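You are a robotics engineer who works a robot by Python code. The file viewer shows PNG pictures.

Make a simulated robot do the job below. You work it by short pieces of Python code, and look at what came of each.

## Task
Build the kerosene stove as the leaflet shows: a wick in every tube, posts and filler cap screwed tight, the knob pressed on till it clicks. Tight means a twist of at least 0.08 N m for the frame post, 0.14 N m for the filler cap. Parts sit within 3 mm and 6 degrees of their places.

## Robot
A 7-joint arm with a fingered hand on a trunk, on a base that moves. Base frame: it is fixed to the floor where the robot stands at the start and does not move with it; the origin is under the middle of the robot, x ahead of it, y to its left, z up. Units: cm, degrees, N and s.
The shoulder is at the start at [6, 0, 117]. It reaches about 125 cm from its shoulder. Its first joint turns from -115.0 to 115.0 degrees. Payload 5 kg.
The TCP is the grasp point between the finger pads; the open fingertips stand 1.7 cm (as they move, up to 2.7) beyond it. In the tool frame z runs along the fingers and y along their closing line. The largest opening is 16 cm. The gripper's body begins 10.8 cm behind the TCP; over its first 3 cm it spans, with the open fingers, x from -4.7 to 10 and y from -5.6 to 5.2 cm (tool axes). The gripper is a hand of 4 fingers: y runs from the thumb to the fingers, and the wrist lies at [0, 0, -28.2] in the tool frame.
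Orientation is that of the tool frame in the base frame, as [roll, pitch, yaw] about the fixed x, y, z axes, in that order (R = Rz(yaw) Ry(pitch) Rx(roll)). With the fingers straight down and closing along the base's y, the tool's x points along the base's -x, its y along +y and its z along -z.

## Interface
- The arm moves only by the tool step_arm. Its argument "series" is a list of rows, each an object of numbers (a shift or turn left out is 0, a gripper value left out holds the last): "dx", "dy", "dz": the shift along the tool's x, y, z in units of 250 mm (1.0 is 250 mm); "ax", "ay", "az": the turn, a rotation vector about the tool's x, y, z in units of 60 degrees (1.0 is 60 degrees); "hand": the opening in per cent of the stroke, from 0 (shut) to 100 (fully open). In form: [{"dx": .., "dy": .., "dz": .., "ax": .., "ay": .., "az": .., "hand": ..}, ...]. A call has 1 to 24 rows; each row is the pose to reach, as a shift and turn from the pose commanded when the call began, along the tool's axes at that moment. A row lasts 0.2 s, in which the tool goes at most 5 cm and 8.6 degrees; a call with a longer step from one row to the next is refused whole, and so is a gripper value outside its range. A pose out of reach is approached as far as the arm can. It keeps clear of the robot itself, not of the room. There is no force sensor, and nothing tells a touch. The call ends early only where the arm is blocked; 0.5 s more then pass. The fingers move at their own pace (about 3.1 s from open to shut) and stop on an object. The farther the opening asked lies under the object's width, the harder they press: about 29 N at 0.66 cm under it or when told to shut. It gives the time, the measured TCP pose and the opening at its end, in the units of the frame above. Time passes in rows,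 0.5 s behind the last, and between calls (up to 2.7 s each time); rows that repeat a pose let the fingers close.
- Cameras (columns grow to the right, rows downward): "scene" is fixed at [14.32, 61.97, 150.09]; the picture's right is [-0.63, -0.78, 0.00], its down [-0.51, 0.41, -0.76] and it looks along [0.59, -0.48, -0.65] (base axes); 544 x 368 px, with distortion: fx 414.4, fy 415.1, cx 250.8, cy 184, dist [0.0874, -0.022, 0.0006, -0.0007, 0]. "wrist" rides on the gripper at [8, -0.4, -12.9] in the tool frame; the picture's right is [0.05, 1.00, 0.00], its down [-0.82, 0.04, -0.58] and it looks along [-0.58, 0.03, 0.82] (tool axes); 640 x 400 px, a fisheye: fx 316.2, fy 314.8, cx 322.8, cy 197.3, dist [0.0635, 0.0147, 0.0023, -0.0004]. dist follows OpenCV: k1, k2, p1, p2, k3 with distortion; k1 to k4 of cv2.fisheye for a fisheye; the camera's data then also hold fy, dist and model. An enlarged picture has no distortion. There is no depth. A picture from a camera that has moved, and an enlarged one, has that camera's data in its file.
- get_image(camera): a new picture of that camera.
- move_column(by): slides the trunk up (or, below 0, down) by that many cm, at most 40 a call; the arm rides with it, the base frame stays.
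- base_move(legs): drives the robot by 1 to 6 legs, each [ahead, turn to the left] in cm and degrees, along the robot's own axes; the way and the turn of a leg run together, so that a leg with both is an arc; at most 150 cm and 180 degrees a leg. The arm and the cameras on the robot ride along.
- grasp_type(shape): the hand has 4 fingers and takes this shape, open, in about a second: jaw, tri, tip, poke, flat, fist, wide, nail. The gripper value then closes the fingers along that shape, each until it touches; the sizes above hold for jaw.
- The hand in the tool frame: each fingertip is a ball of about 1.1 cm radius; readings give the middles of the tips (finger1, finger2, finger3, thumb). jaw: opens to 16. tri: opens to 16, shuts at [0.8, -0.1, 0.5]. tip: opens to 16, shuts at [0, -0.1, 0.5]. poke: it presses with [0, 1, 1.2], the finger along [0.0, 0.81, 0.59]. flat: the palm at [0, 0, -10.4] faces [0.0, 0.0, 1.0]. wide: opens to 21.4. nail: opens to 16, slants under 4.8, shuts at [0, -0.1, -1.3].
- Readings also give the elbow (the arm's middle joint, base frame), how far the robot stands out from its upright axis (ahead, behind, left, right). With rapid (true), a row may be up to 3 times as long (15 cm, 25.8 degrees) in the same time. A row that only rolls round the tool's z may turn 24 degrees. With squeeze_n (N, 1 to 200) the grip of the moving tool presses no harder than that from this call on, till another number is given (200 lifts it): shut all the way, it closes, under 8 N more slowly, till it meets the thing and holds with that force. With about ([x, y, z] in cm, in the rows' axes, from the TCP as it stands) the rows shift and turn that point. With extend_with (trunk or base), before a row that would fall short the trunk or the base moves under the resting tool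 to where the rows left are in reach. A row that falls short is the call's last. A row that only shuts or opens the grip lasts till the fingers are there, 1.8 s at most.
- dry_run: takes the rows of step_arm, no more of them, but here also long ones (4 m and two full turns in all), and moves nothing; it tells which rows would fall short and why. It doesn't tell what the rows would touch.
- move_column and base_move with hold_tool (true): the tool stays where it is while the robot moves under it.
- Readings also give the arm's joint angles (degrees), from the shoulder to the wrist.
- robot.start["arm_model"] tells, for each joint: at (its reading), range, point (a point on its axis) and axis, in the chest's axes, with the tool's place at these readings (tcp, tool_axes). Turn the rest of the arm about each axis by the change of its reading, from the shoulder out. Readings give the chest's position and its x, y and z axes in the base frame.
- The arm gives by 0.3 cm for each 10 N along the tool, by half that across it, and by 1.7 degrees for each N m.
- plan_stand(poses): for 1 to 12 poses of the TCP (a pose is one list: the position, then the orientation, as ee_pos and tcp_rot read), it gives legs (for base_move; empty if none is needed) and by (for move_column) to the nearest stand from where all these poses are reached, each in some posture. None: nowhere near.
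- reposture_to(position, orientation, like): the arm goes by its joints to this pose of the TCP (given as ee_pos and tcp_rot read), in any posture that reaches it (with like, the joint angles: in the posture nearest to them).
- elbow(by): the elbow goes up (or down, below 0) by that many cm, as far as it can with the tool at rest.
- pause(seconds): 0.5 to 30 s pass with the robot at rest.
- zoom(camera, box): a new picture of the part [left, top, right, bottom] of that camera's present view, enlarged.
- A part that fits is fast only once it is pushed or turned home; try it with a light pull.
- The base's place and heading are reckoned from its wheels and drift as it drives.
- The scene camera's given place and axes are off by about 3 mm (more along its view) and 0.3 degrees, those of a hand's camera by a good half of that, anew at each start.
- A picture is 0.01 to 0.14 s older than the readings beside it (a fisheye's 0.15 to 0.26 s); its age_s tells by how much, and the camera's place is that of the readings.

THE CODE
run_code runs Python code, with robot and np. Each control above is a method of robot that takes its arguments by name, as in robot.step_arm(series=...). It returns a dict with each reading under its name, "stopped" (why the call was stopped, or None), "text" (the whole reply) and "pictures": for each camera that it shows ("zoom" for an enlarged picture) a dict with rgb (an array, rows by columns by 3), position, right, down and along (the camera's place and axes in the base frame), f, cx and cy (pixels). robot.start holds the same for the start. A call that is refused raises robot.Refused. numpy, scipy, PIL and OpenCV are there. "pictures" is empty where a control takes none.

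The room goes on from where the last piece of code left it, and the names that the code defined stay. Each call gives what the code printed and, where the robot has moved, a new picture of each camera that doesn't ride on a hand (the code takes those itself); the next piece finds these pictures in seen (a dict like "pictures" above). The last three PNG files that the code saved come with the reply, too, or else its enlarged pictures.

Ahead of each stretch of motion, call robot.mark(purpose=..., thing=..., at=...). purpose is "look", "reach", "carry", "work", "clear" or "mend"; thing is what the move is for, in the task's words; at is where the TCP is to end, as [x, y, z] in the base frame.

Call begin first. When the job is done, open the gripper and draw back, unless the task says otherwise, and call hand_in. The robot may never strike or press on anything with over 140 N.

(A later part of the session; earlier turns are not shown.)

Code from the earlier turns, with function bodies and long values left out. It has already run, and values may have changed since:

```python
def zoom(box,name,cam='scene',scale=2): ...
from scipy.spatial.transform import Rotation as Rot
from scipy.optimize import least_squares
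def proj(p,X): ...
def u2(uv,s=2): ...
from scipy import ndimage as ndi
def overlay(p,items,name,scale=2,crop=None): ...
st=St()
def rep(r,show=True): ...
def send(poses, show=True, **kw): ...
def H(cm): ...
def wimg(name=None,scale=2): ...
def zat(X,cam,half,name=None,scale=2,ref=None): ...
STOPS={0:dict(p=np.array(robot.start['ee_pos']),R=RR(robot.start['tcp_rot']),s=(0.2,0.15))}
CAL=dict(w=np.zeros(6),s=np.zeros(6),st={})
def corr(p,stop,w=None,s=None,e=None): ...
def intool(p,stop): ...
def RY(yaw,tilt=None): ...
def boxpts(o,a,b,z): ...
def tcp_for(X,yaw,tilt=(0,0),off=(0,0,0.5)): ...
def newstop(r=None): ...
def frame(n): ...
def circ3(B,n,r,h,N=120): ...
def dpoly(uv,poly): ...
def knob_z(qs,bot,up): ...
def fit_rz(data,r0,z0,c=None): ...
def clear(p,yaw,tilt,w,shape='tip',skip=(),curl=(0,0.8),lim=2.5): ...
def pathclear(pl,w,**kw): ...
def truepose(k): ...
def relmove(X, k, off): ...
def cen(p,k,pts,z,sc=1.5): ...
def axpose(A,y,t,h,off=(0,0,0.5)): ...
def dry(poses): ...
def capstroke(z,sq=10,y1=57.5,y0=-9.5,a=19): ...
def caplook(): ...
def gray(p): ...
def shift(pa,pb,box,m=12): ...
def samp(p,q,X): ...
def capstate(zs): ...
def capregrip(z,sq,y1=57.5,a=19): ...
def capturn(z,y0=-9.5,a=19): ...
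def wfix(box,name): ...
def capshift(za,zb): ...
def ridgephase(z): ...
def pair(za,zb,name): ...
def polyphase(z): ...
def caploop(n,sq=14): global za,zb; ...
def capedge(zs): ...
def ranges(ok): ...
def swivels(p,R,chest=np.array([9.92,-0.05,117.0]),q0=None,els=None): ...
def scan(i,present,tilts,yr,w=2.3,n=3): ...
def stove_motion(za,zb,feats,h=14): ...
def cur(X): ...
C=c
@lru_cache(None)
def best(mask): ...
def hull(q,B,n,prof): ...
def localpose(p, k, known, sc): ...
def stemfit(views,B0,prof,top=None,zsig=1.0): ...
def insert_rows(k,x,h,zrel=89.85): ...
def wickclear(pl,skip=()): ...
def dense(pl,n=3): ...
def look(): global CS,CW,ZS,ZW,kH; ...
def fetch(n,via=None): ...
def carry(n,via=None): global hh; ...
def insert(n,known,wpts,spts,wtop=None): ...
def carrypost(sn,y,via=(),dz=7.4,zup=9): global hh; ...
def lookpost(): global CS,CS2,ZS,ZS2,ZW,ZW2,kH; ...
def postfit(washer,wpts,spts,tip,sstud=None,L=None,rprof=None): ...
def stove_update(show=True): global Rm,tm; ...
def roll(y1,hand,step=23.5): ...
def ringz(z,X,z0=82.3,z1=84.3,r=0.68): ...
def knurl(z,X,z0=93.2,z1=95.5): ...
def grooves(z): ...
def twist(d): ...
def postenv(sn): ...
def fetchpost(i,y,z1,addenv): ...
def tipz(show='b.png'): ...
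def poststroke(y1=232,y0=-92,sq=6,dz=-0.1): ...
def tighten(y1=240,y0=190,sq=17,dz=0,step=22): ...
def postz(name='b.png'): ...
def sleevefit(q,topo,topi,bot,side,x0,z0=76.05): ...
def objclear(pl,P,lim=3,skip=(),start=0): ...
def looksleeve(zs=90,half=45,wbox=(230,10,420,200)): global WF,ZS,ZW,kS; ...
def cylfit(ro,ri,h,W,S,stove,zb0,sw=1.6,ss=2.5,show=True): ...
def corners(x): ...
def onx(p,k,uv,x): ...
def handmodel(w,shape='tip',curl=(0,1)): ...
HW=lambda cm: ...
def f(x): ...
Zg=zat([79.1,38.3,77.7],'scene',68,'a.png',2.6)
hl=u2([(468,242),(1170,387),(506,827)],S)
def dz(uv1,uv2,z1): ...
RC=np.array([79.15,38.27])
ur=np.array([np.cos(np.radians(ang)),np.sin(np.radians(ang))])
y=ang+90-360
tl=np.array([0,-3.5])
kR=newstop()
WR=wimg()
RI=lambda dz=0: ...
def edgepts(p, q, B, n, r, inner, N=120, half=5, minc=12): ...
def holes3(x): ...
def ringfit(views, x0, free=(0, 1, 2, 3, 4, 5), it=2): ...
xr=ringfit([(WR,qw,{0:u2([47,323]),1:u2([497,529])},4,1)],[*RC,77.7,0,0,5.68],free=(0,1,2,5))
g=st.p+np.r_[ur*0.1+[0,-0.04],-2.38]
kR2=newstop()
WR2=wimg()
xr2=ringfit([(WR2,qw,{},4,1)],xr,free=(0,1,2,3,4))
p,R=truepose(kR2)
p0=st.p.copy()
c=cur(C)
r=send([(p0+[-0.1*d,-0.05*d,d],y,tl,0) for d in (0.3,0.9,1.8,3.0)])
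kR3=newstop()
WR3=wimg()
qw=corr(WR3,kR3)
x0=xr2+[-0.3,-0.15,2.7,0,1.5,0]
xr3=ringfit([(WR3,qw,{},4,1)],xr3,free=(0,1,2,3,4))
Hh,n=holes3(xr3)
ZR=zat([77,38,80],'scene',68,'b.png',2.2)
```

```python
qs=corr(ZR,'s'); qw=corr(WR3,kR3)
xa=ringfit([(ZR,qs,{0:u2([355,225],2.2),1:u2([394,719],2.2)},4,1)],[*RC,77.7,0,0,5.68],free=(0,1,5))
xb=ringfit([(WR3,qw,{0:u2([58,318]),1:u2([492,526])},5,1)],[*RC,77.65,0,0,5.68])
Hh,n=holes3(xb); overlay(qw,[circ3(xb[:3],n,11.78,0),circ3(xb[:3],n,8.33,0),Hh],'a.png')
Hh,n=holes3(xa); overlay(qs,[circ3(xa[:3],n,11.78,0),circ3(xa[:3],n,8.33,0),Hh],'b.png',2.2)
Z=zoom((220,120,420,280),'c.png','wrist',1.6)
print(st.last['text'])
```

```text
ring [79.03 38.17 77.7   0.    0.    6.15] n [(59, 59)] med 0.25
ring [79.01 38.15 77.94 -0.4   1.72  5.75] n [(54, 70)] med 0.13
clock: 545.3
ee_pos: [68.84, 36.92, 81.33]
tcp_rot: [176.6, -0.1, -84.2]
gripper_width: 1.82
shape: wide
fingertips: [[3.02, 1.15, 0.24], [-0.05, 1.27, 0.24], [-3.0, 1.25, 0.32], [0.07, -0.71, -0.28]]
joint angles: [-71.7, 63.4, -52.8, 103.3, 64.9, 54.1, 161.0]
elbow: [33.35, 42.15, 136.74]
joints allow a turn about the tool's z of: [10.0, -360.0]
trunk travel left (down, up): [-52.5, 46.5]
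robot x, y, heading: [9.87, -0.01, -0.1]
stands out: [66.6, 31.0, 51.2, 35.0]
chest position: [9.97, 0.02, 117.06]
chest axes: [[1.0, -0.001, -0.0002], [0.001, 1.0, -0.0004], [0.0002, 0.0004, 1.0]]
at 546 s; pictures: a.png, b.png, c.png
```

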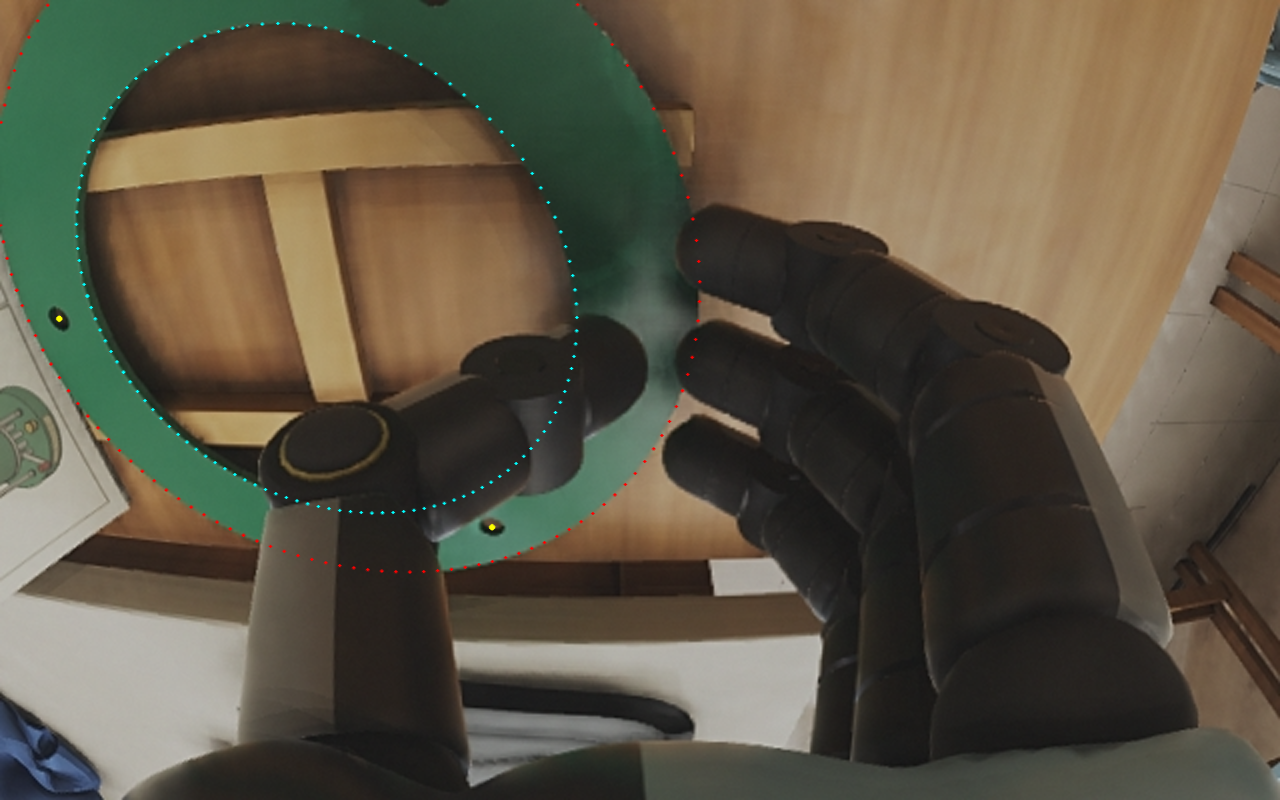

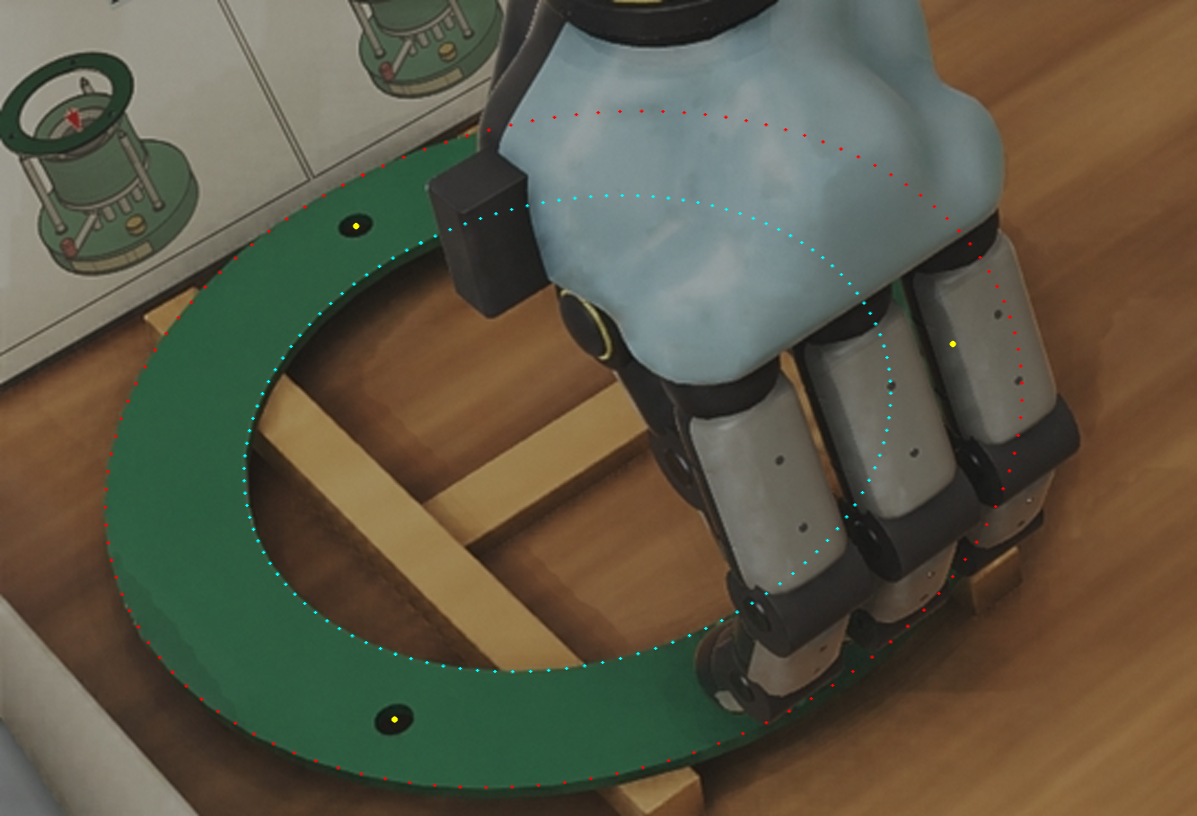

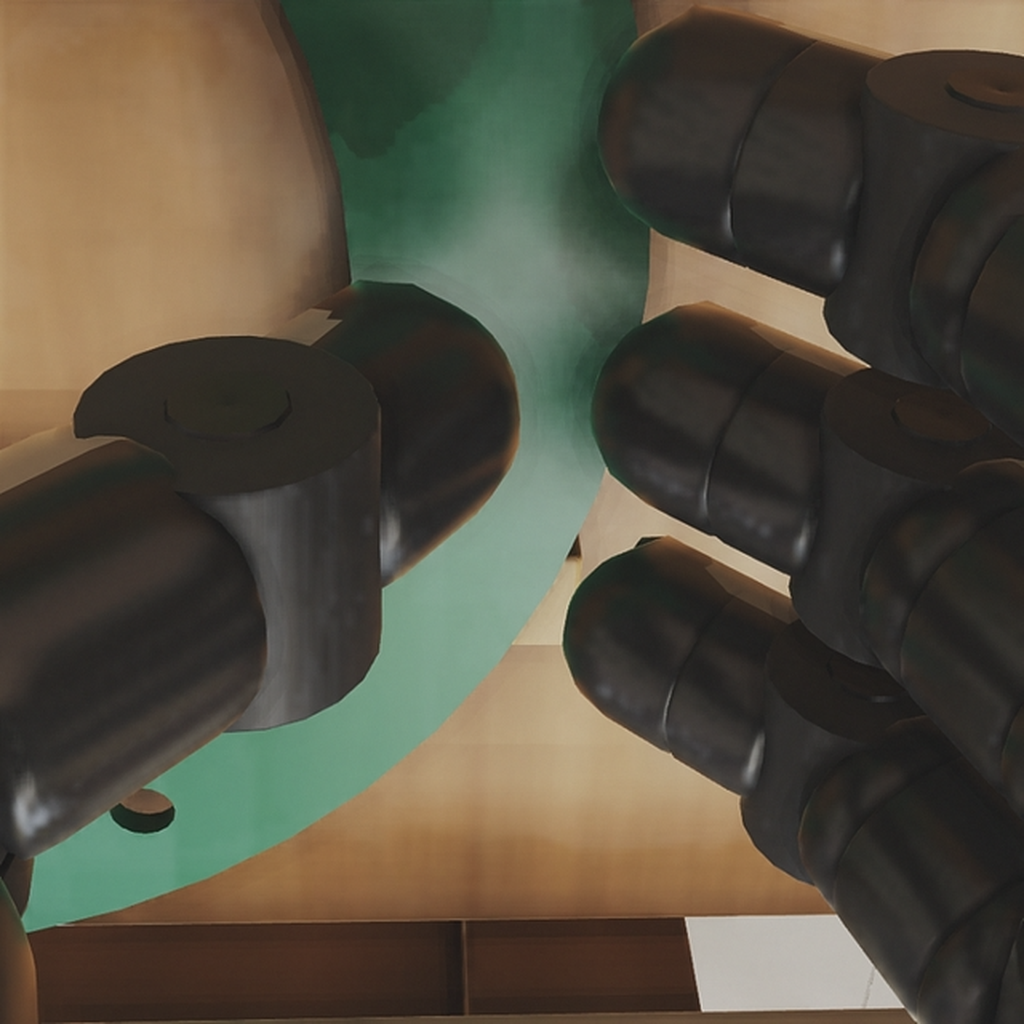

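```python
robot.mark(purpose='mend',thing='top ring',at=[69.4,37.1,78.0])
rows=[dict(az=-22.5*i/60,hand=HW(5.5)) for i in range(1,9)]
r=robot.step_arm(series=rows)
Rn=st.R*Rot.from_euler('z',-180,degrees=True); y=st.yaw+180; tl=np.array([0,3.5]); print((Rn*RY(y,tl).inv()).as_rotvec(degrees=True))
st.R=Rn; st.yaw=y; st.tilt=tl; st.hand=HW(5.5); rep(r); print(r['fingertips'],r['stands out'])
kR=newstop(); WR=wimg(); qw=corr(WR,kR)
xr=ringfit([(WR,qw,{},6,1)],xa,free=(0,1,2))
u=np.array([np.cos(np.radians(5.6)),np.sin(np.radians(5.6))]); v=np.array([-u[1],u[0]])
BT=lambda dv=0,z=77.27:np.array([np.r_[RC+u*a_+v*(b_+dv),z] for a_ in np.arange(-11.5,8,0.5) for b_ in (-5.78,-4.21,4.25,5.78)])
Hh,n=holes3(xr); overlay(qw,[circ3(xr[:3],n,11.78,0),circ3(xr[:3],n,8.33,0),Hh,BT()],'a.png')
ZR=zat([75,38,79],'scene',68,'b.png',2.2); overlay(corr(ZR,'s'),[BT()],'b.png',2.2)
```

```text
[-0.  0. -0.]
t 548.1 pos [68.81, 37.13, 81.23] err [-0.04  0.04 -0.04] roterr [-0.09 -0.11  0.12] w 5.5 q [-45.7, 48.7, -15.0, 103.1, 23.2, 34.4, 9.8]  
[[3.02, 3.8, 0.59], [-0.06, 3.88, 0.59], [-2.98, 3.73, 0.57], [0.0, -3.98, 0.46]] [67.7, 31.0, 47.9, 35.0]
ring [78.83 38.62 77.65  0.    0.    6.15] n [(54, 80)] med 0.2
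at 548 s; pictures: scene, a.png, b.png
```

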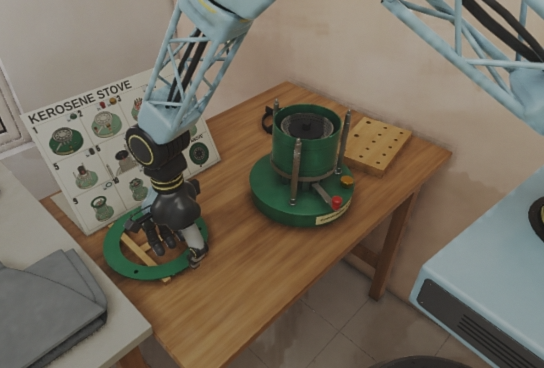

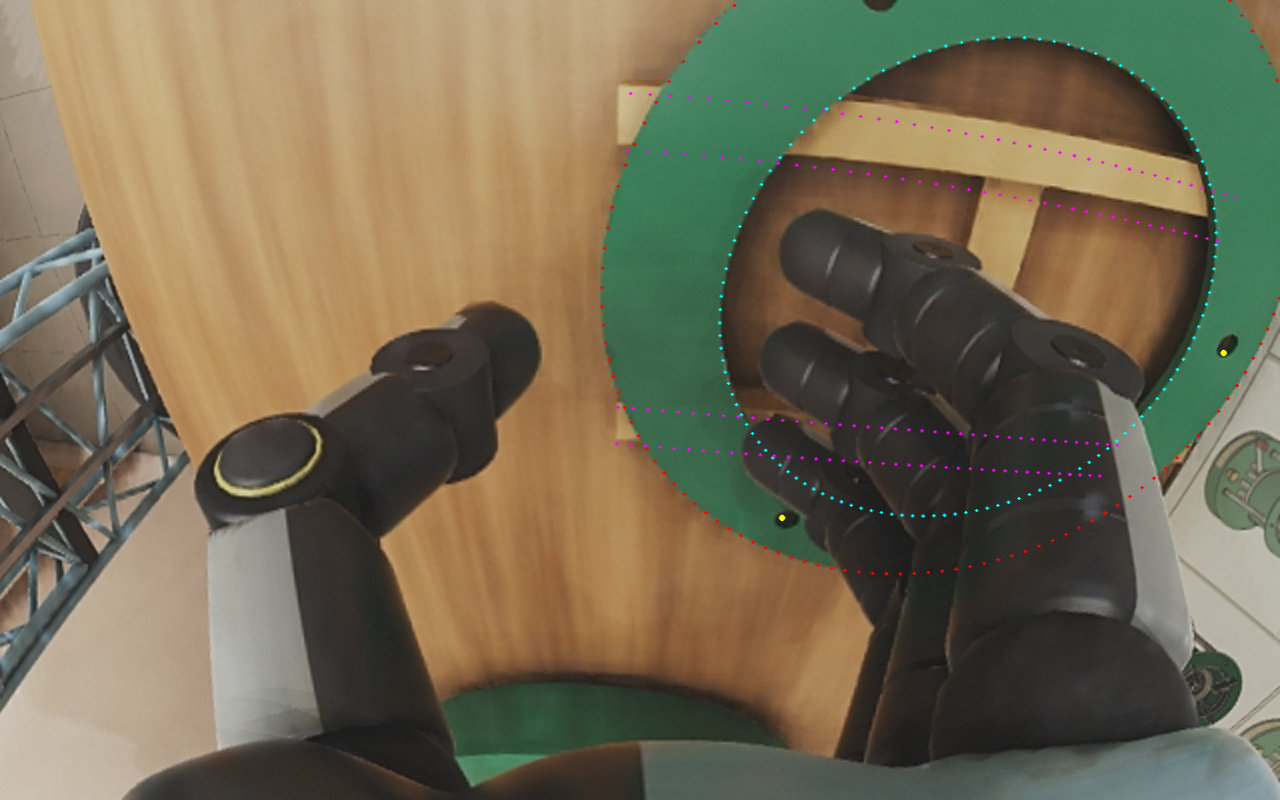

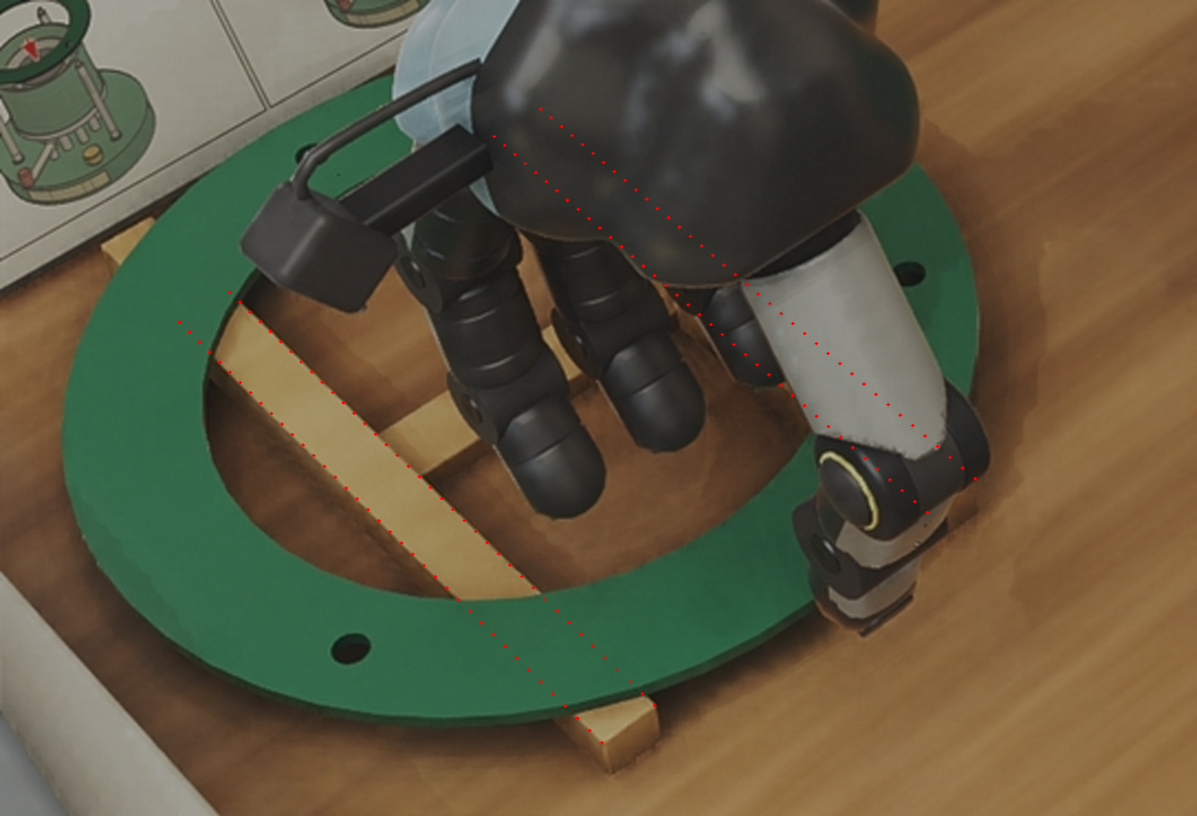

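```python
ZA=zoom((280,10,500,230),'a.png','wrist',1.7); ZB=zoom((280,150,420,290),'b.png','wrist',1.5)
ZC=zat([72,38,80],'scene',45,'c.png',2.5)
p,R=truepose(kR); ft=np.array(st.last['fingertips'])
overlay(corr(ZC,'s'),[p+R.apply(ft)],'c.png',2.5)
```

```text
at 548 s; pictures: a.png, b.png, c.png
```

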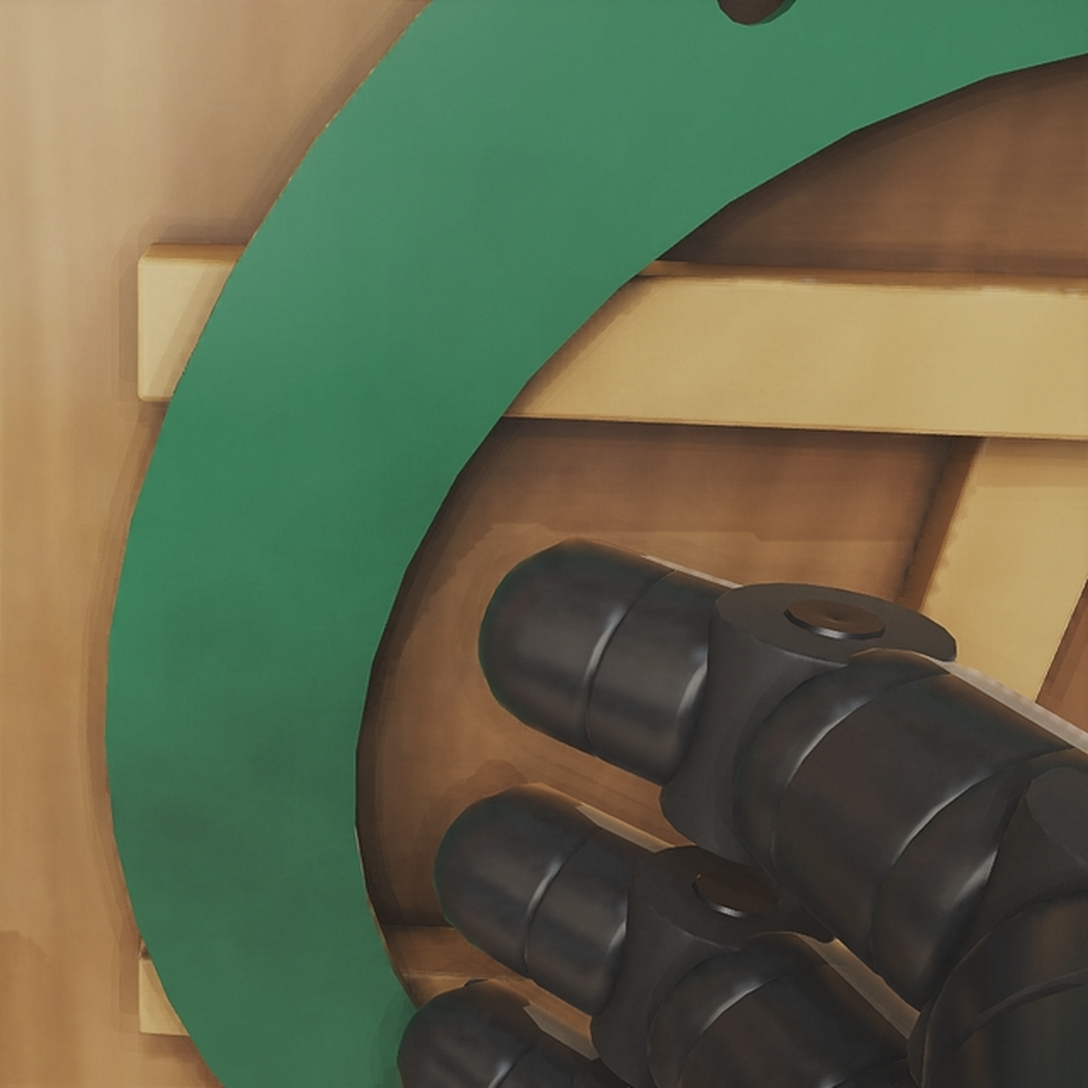

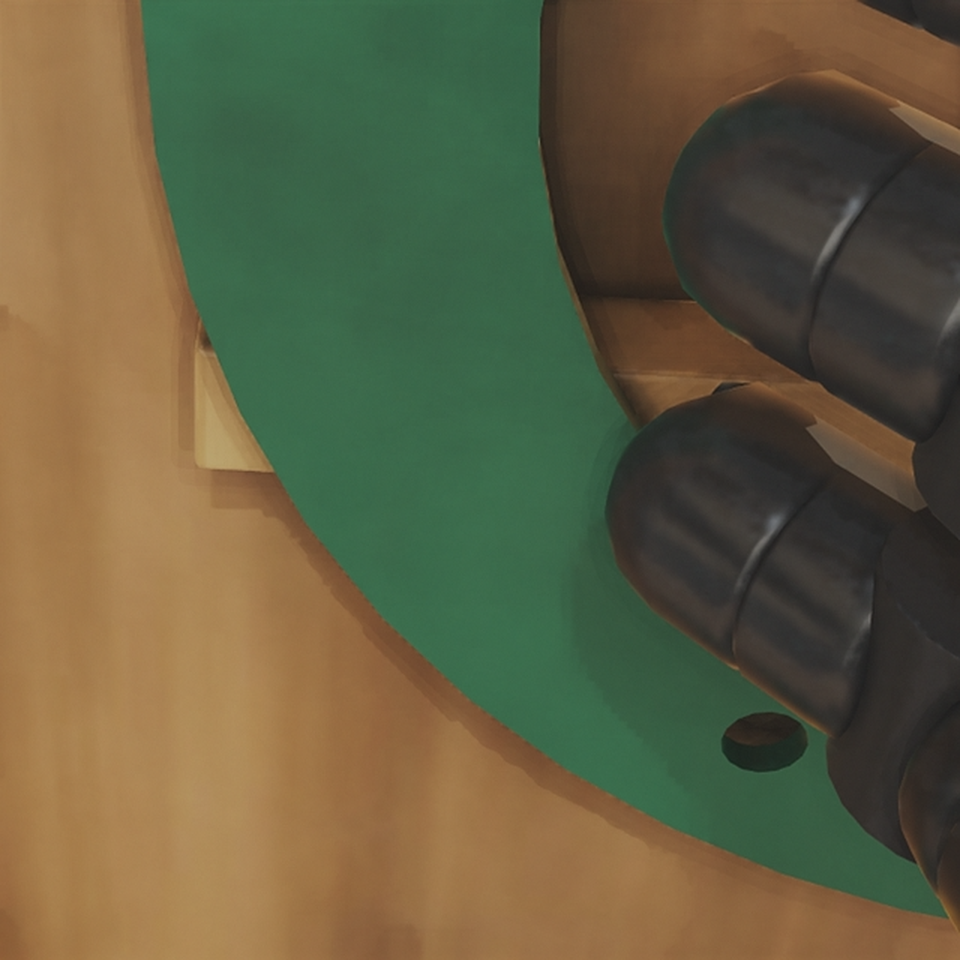

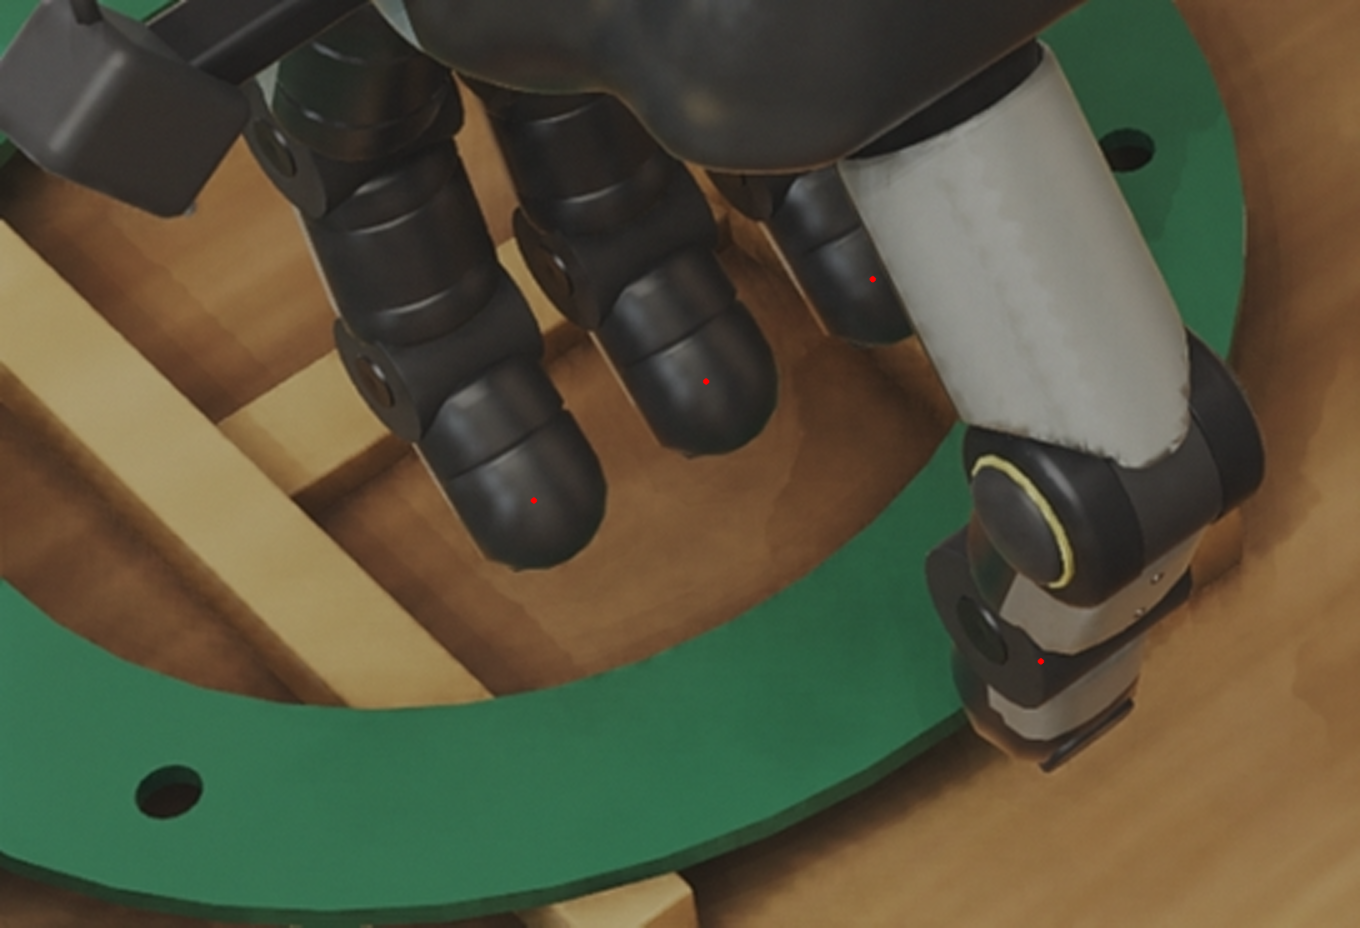

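```python
def ballring(q,X,r,N=40):
    o=np.array(q['position']); d=np.array(X)-o; L=np.linalg.norm(d); d/=L
    return circ3(np.array(X)-d*r*r/L,d,r*np.sqrt(1-(r/L)**2),0,N)
qa=intool(ZA,kR); qb=intool(ZB,kR)
overlay(qa,[ballring(qa,f_,1.05) for f_ in ft[:3]],'a.png',1.7); overlay(qb,[ballring(qb,f_,1.05) for f_ in ft[:3]],'b.png',1.5)
qc=corr(ZC,'s'); overlay(qc,[ballring(qc,p+R.apply(f_),1.05) for f_ in ft],'c.png',2.5); print(CAL['w'],CAL['s'])
```

```text
[ 0.25 -0.1  -0.02  0.14  0.27  0.02] [-0.17  0.53 -0.12 -0.02 -0.07 -0.08]
at 548 s; pictures: a.png, b.png, c.png
```

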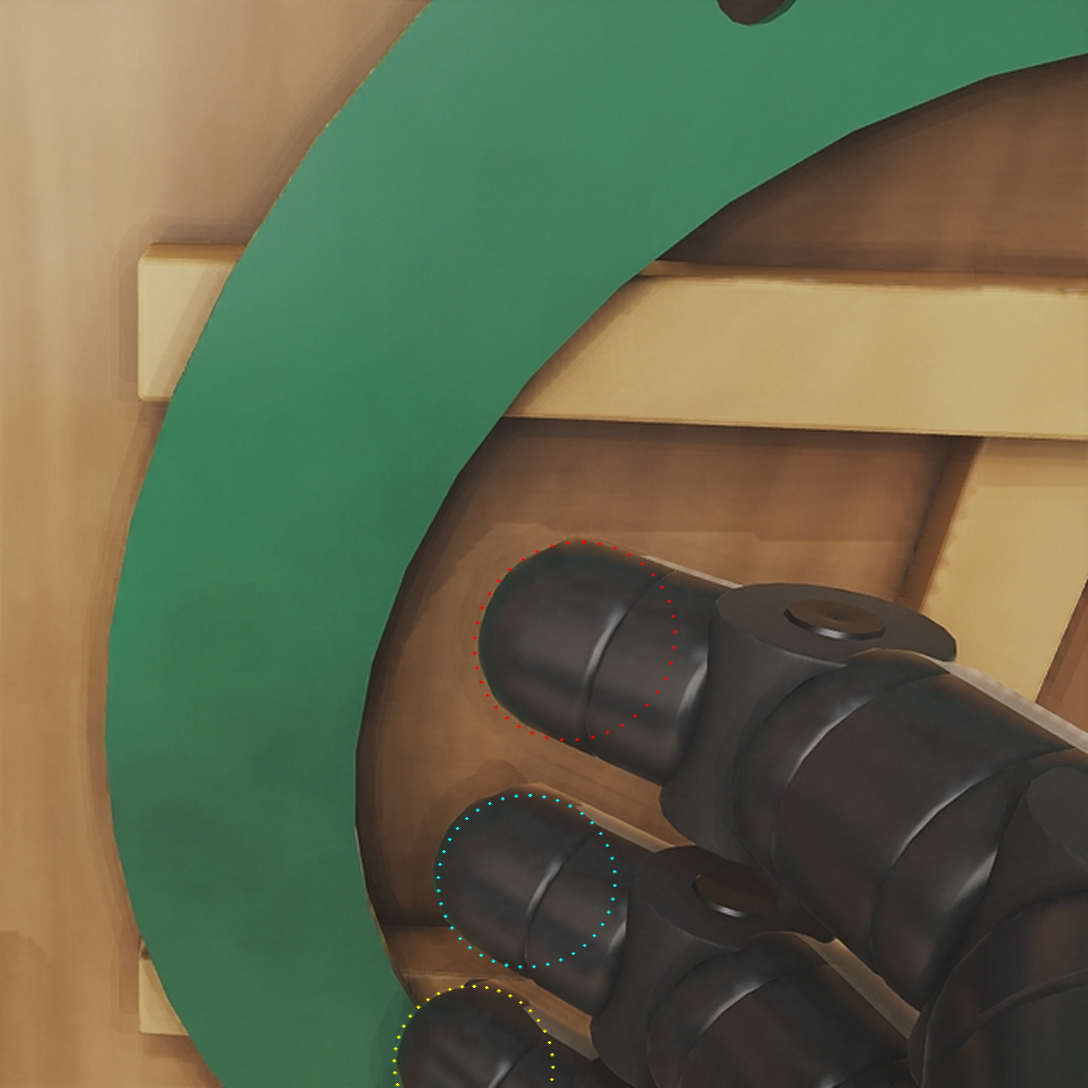

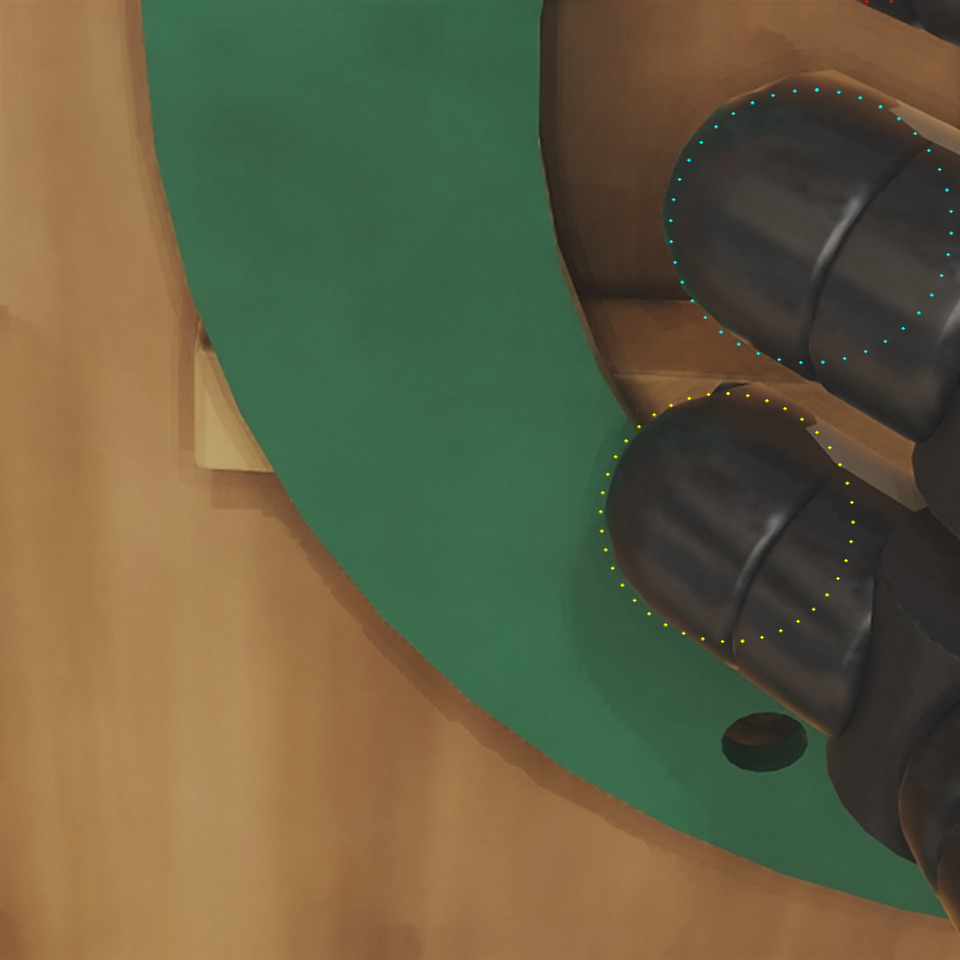

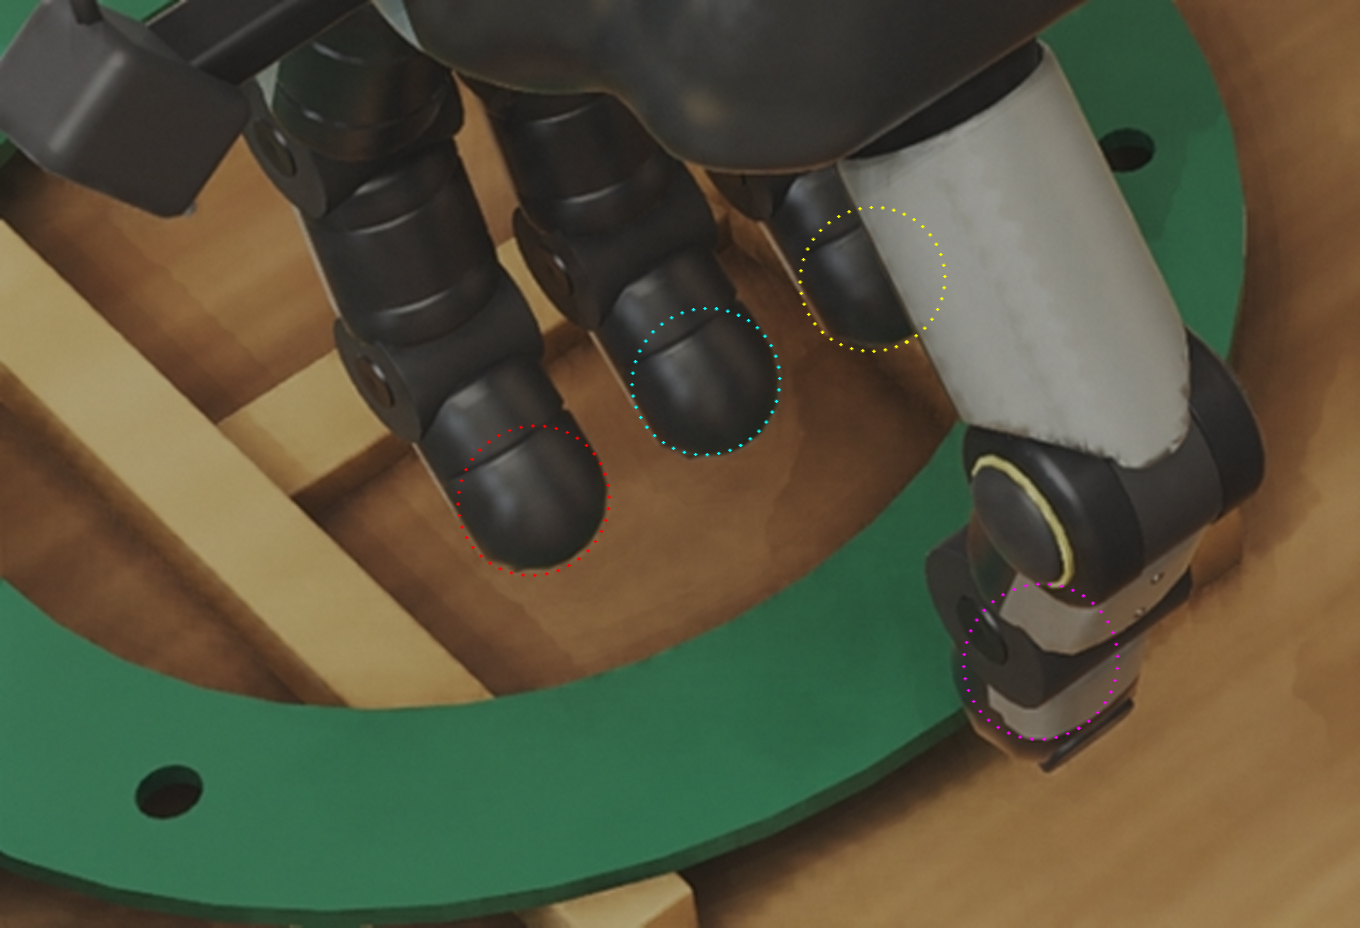

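```python
qC=corr(ZC,'s'); qR=corr(ZR,'s'); qG=corr(Zg,'s')
n0=np.array([0,0,1.])
def EP(p_,q_,x,h=5): return edgepts(p_,q_,x[:3],n0,11.78,False,half=h),edgepts(p_,q_,x[:3],n0,8.33,True,half=h)
E_w=EP(WR,corr(WR,kR),xr); E_s=EP(ZR,qR,xa); E_g=EP(Zg,qG,np.r_[RC,77.7]); E_w2=EP(WR2,corr(WR2,kR2),xr2)
ft2=np.array([[3.04,2.29,0.6],[-0.02,2.43,0.66],[-2.94,2.2,0.66]])
obsF_w=proj(intool(WR,kR),ft[:3]); obsF_s=proj(qC,p+R.apply(ft[:3]))+[0,-1.2]
bat_w=[(ZA,1.7,4.25,77.27,[(141,400),(505,416),(950,436),(1080,439)]),(ZB,1.5,-4.21,77.27,[(615,373),(790,377)]),(ZB,1.5,-4.21,76.05,[(582,296),(690,300)]),(ZB,1.5,-5.78,77.27,[(200,467),(270,471)])]
bat_s=[(4.25,77.27,[(10,225),(219,423),(494,696)]),(5.78,77.27,[(10,381),(352,707)])]
def unpack(x): return x[:6],x[6:12],x[12:18],x[18:21],x[21:24],x[24],x[25],x[26:29]
def f(x):
    dw,e1,e2,r1,r2,z,sc,bt=unpack(x); w=CAL['w']+dw; r=[dw/np.r_[[0.2]*3,[0.25]*3],e1/np.r_[[0.15]*3,[0.3]*3],e2/np.r_[[0.15]*3,[0.3]*3],[(z-77.7)/0.12,(sc-1)/0.01]]
    def ringres(q_,E,rr,hs,wt):
        B=[rr[0],rr[1],z]; Hh=np.array([[rr[0]+10.11*sc*np.cos(a_),rr[1]+10.11*sc*np.sin(a_),z] for a_ in np.radians(rr[2]+np.array([0,120,240]))])
        return [dpoly(E[0][::2],proj(q_,circ3(B,n0,11.75*sc,0,120)))*wt,dpoly(E[1][::2],proj(q_,circ3(B,n0,8.33*sc,0,120)))*wt]+[(proj(q_,Hh[i])[0]-uv)*wt*2 for i,uv in hs.items()]
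    q1=corr(WR,kR,w=w,e=e1); r+=ringres(q1,E_w,r1,{0:u2([1227,346]),2:u2([786,519])},1.0)
    r+=ringres(qR,E_s,r1,{1:u2([350,649],2.2)},0.8)+ringres(qG,E_g,r2,{0:hl[0],2:hl[1],1:hl[2]},0.8)+ringres(corr(WR2,kR2,w=w,e=e2),E_w2,r2,{1:u2([488,582])},1.0)
    S_=STOPS[kR]; F=S_['p']+e1[:3]+(Rot.from_rotvec(np.radians(e1[3:]))*S_['R']).apply(ft[:3])
    r+=[(proj(q1,F)-obsF_w).ravel()/0.8,(proj(qC,F)-obsF_s).ravel()/1.5]
    ub=np.array([np.cos(np.radians(5.6+bt[1])),np.sin(np.radians(5.6+bt[1]))]); vb=np.array([-ub[1],ub[0]]); dzb=z-77.7
    ln=lambda vv,zz:np.array([np.r_[RC+ub*a_+vb*(vv+bt[0]+np.sign(vv)*bt[2]),zz+dzb] for a_ in (-14,10)])
    for Z_,s_,vv,zz,pts in bat_w: r.append(dpoly(u2(pts,s_),proj(corr(Z_,kR,w=w,e=e1),ln(vv,zz)))/2.5)
    for vv,zz,pts in bat_s: r.append(dpoly(u2(pts,2.5),proj(qC,ln(vv,zz)))/1.0)
    return np.concatenate(r+[bt/[0.2,0.5,0.1]])
x0=np.r_[np.zeros(18),xa[0],xa[1],xa[5],RC,5.68,77.7,1,0,0,0]; D=np.diag([.005]*25+[.0005]+[.005]*3)
s=least_squares(f,x0,loss='soft_l1',jac=lambda v_:np.array([(f(v_+d)-f(v_-d))/(2*d.sum()) for d in D]).T,max_nfev=12)
for n_,v_ in zip('dw e1 e2 r1 r2 z sc bt'.split(),unpack(s.x)): print(n_,np.round(v_,3))
print(np.median(abs(s.fun)),s.fun[-29:].round(1)); JX=s.x
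```

```text
dw [-0.07  0.03  0.06 -0.11 -0.08  0.18]
e1 [ 0.14 -0.04 -0.04 -0.49 -0.3  -1.42]
e2 [-0.08  0.    0.2  -0.16 -0.03  0.09]
r1 [79.06 38.16  6.09]
r2 [79.17 38.27  5.65]
z 77.674
sc 1.002
bt [ 0.   -0.05 -0.02]
0.4530738498683117 [-2.  -0.1 -1.5  0.  -1.1  0.2 -2.4  0.8 -1.8  1.4 -1.3 -0.5 -0.3  0.  -0.6  1.2 -0.3 -0.4 -0.9  0.2  0.2  0.7  2.3  1.  -4.4 -0.2  0.  -0.1 -0.2]
at 548 s; pictures: none, as the robot has not moved
```

```python
print('age',WR.get('age_s'))
WR=wimg(); print('age',WR.get('age_s')); qw=corr(WR,kR)
xr=ringfit([(WR,qw,{},6,1)],xa,free=(0,1,2)); Hh,n=holes3(xr); overlay(qw,[circ3(xr[:3],n,11.78,0),circ3(xr[:3],n,8.33,0),Hh,BT()],'a.png')
```

```text
age 0.178
age 0.178
ring [78.82 38.61 77.66  0.    0.    6.15] n [(53, 80)] med 0.18
at 548 s; pictures: a.png
```

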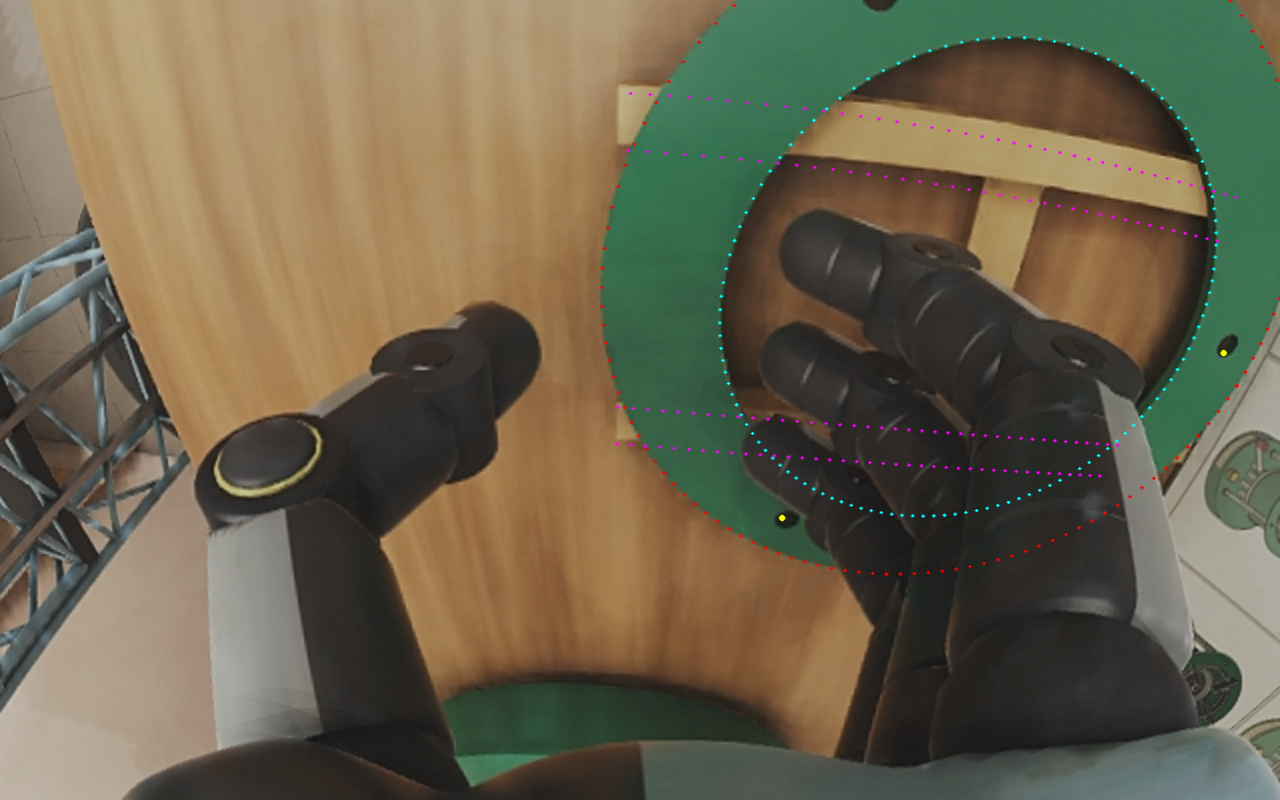

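```python
for i in range(3):
    r=robot.get_image(camera='wrist'); pic=r['pictures']['wrist']; print(r['text'][:400].replace('\n',' | '),pic.get('age_s'),np.abs(pic['rgb'].astype(int)-WR['rgb']).mean())
print(st.last['clock'],st.last['tcp_rot'],st.last['ee_pos'])
print(pic['position'],pic['right'],pic['down'],pic['along'])
S_=STOPS[kR]; print(S_['R'].inv().apply(np.array(pic['position'])-S_['p']),S_['R'].inv().apply(pic['right']),S_['R'].inv().apply(pic['along']))
S_=STOPS[kR2]; print(S_['R'].inv().apply(np.array(WR2['position'])-S_['p']),S_['R'].inv().apply(WR2['right']),S_['R'].inv().apply(WR2['along']))
```

```text
taken 0.178 1.2605182291666666
taken 0.178 0.88186328125
taken 0.178 0.8641614583333334
548.1 [-176.6, 0.1, 95.8] [68.81, 37.13, 81.23]
[68.35 45.16 94.11] [ 0.99  0.15 -0.06] [ 0.16 -0.8   0.57] [ 0.04 -0.58 -0.82]
[  8.01  -0.41 -12.89] [0.05 1.   0.  ] [-0.58  0.03  0.82]
[  8.27  -0.4  -12.67] [ 0.05  1.   -0.  ] [-0.58  0.03  0.82]
at 548 s; pictures: none, as the robot has not moved
```

```python
dw,e1,e2,r1,r2,zt,sc,bt=unpack(JX); CAL['w0']=CAL['w'].copy(); CAL['w']=CAL['w']+dw; CAL['st'][kR]=e1
p,R=truepose(kR); RC2=r1[:2].copy()
F=p+R.apply(ft); print('tips (u,v,z)',np.c_[(F[:,:2]-RC)@u,(F[:,:2]-RC)@v,F[:,2]].round(2).tolist())
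dR=RY(95.6,(0,4.0))*R.inv(); print(dR.as_rotvec(degrees=True))
y=st.yaw+1.2; tl=np.array([0.0,4.0]); Rn=RY(y,tl)*st.R.inv()*R
Fn=p+Rn.apply(ft); mid=Fn[:3].mean(0); um=((Fn[:3,:2].mean(0)+Fn[3,:2])/2-RC2)@u
d=np.r_[u*(-9.8-um)+v*(0.0-(mid[:2]-RC)@v),77.55-mid[2]]; print('shift',d,'thumb z',Fn[3,2]+d[2],Fn[:3,2]+d[2])
p0=st.p.copy()
r=send([(p0+np.r_[d[:2]*a_,d[2]*b_],y,tl,HW(5.5)) for a_,b_ in ((0.8,0.2),(1,0.5),(1,0.75),(1,0.92),(1,1))]); print(r['fingertips'])
kR4=newstop(); WR4=wimg(); qw=corr(WR4,kR4)
xr4=ringfit([(WR4,qw,{},6,1)],np.r_[RC2,77.67,0,0,6.1],free=(0,1,2,3,4))
ZC=zat([72,38,78],'scene',45); qc=corr(ZC,'s'); p,R=truepose(kR4); ft=np.array(r['fingertips']); overlay(qc,[ballring(qc,p+R.apply(f_),1.05) for f_ in ft],'b.png',2.5)
ZA=zoom((250,60,450,260),'a.png','wrist',1.7)
```

```text
tips (u,v,z) [[-6.44, 2.75, 80.36], [-6.43, -0.33, 80.39], [-6.64, -3.24, 80.45], [-14.26, -0.1, 80.95]]
[0.54 0.9  1.21]
shift [ 0.46  0.24 -2.82] thumb z 78.16798177429456 [77.51 77.54 77.6 ]
t 549.5 pos [69.34, 37.11, 78.46] err [ 0.03 -0.22  0.01] roterr [-0.04  0.3   0.02] w 5.5 q [-44.3, 51.9, -13.7, 101.0, 23.2, 34.0, 8.4]  
[[3.02, 3.8, 0.59], [-0.06, 3.88, 0.59], [-2.98, 3.73, 0.57], [0.0, -3.98, 0.46]]
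ring [79.09 37.98 77.5   0.06  0.1   6.1 ] n [(52, 93)] med 0.13
at 549 s; pictures: scene, b.png, a.png
```

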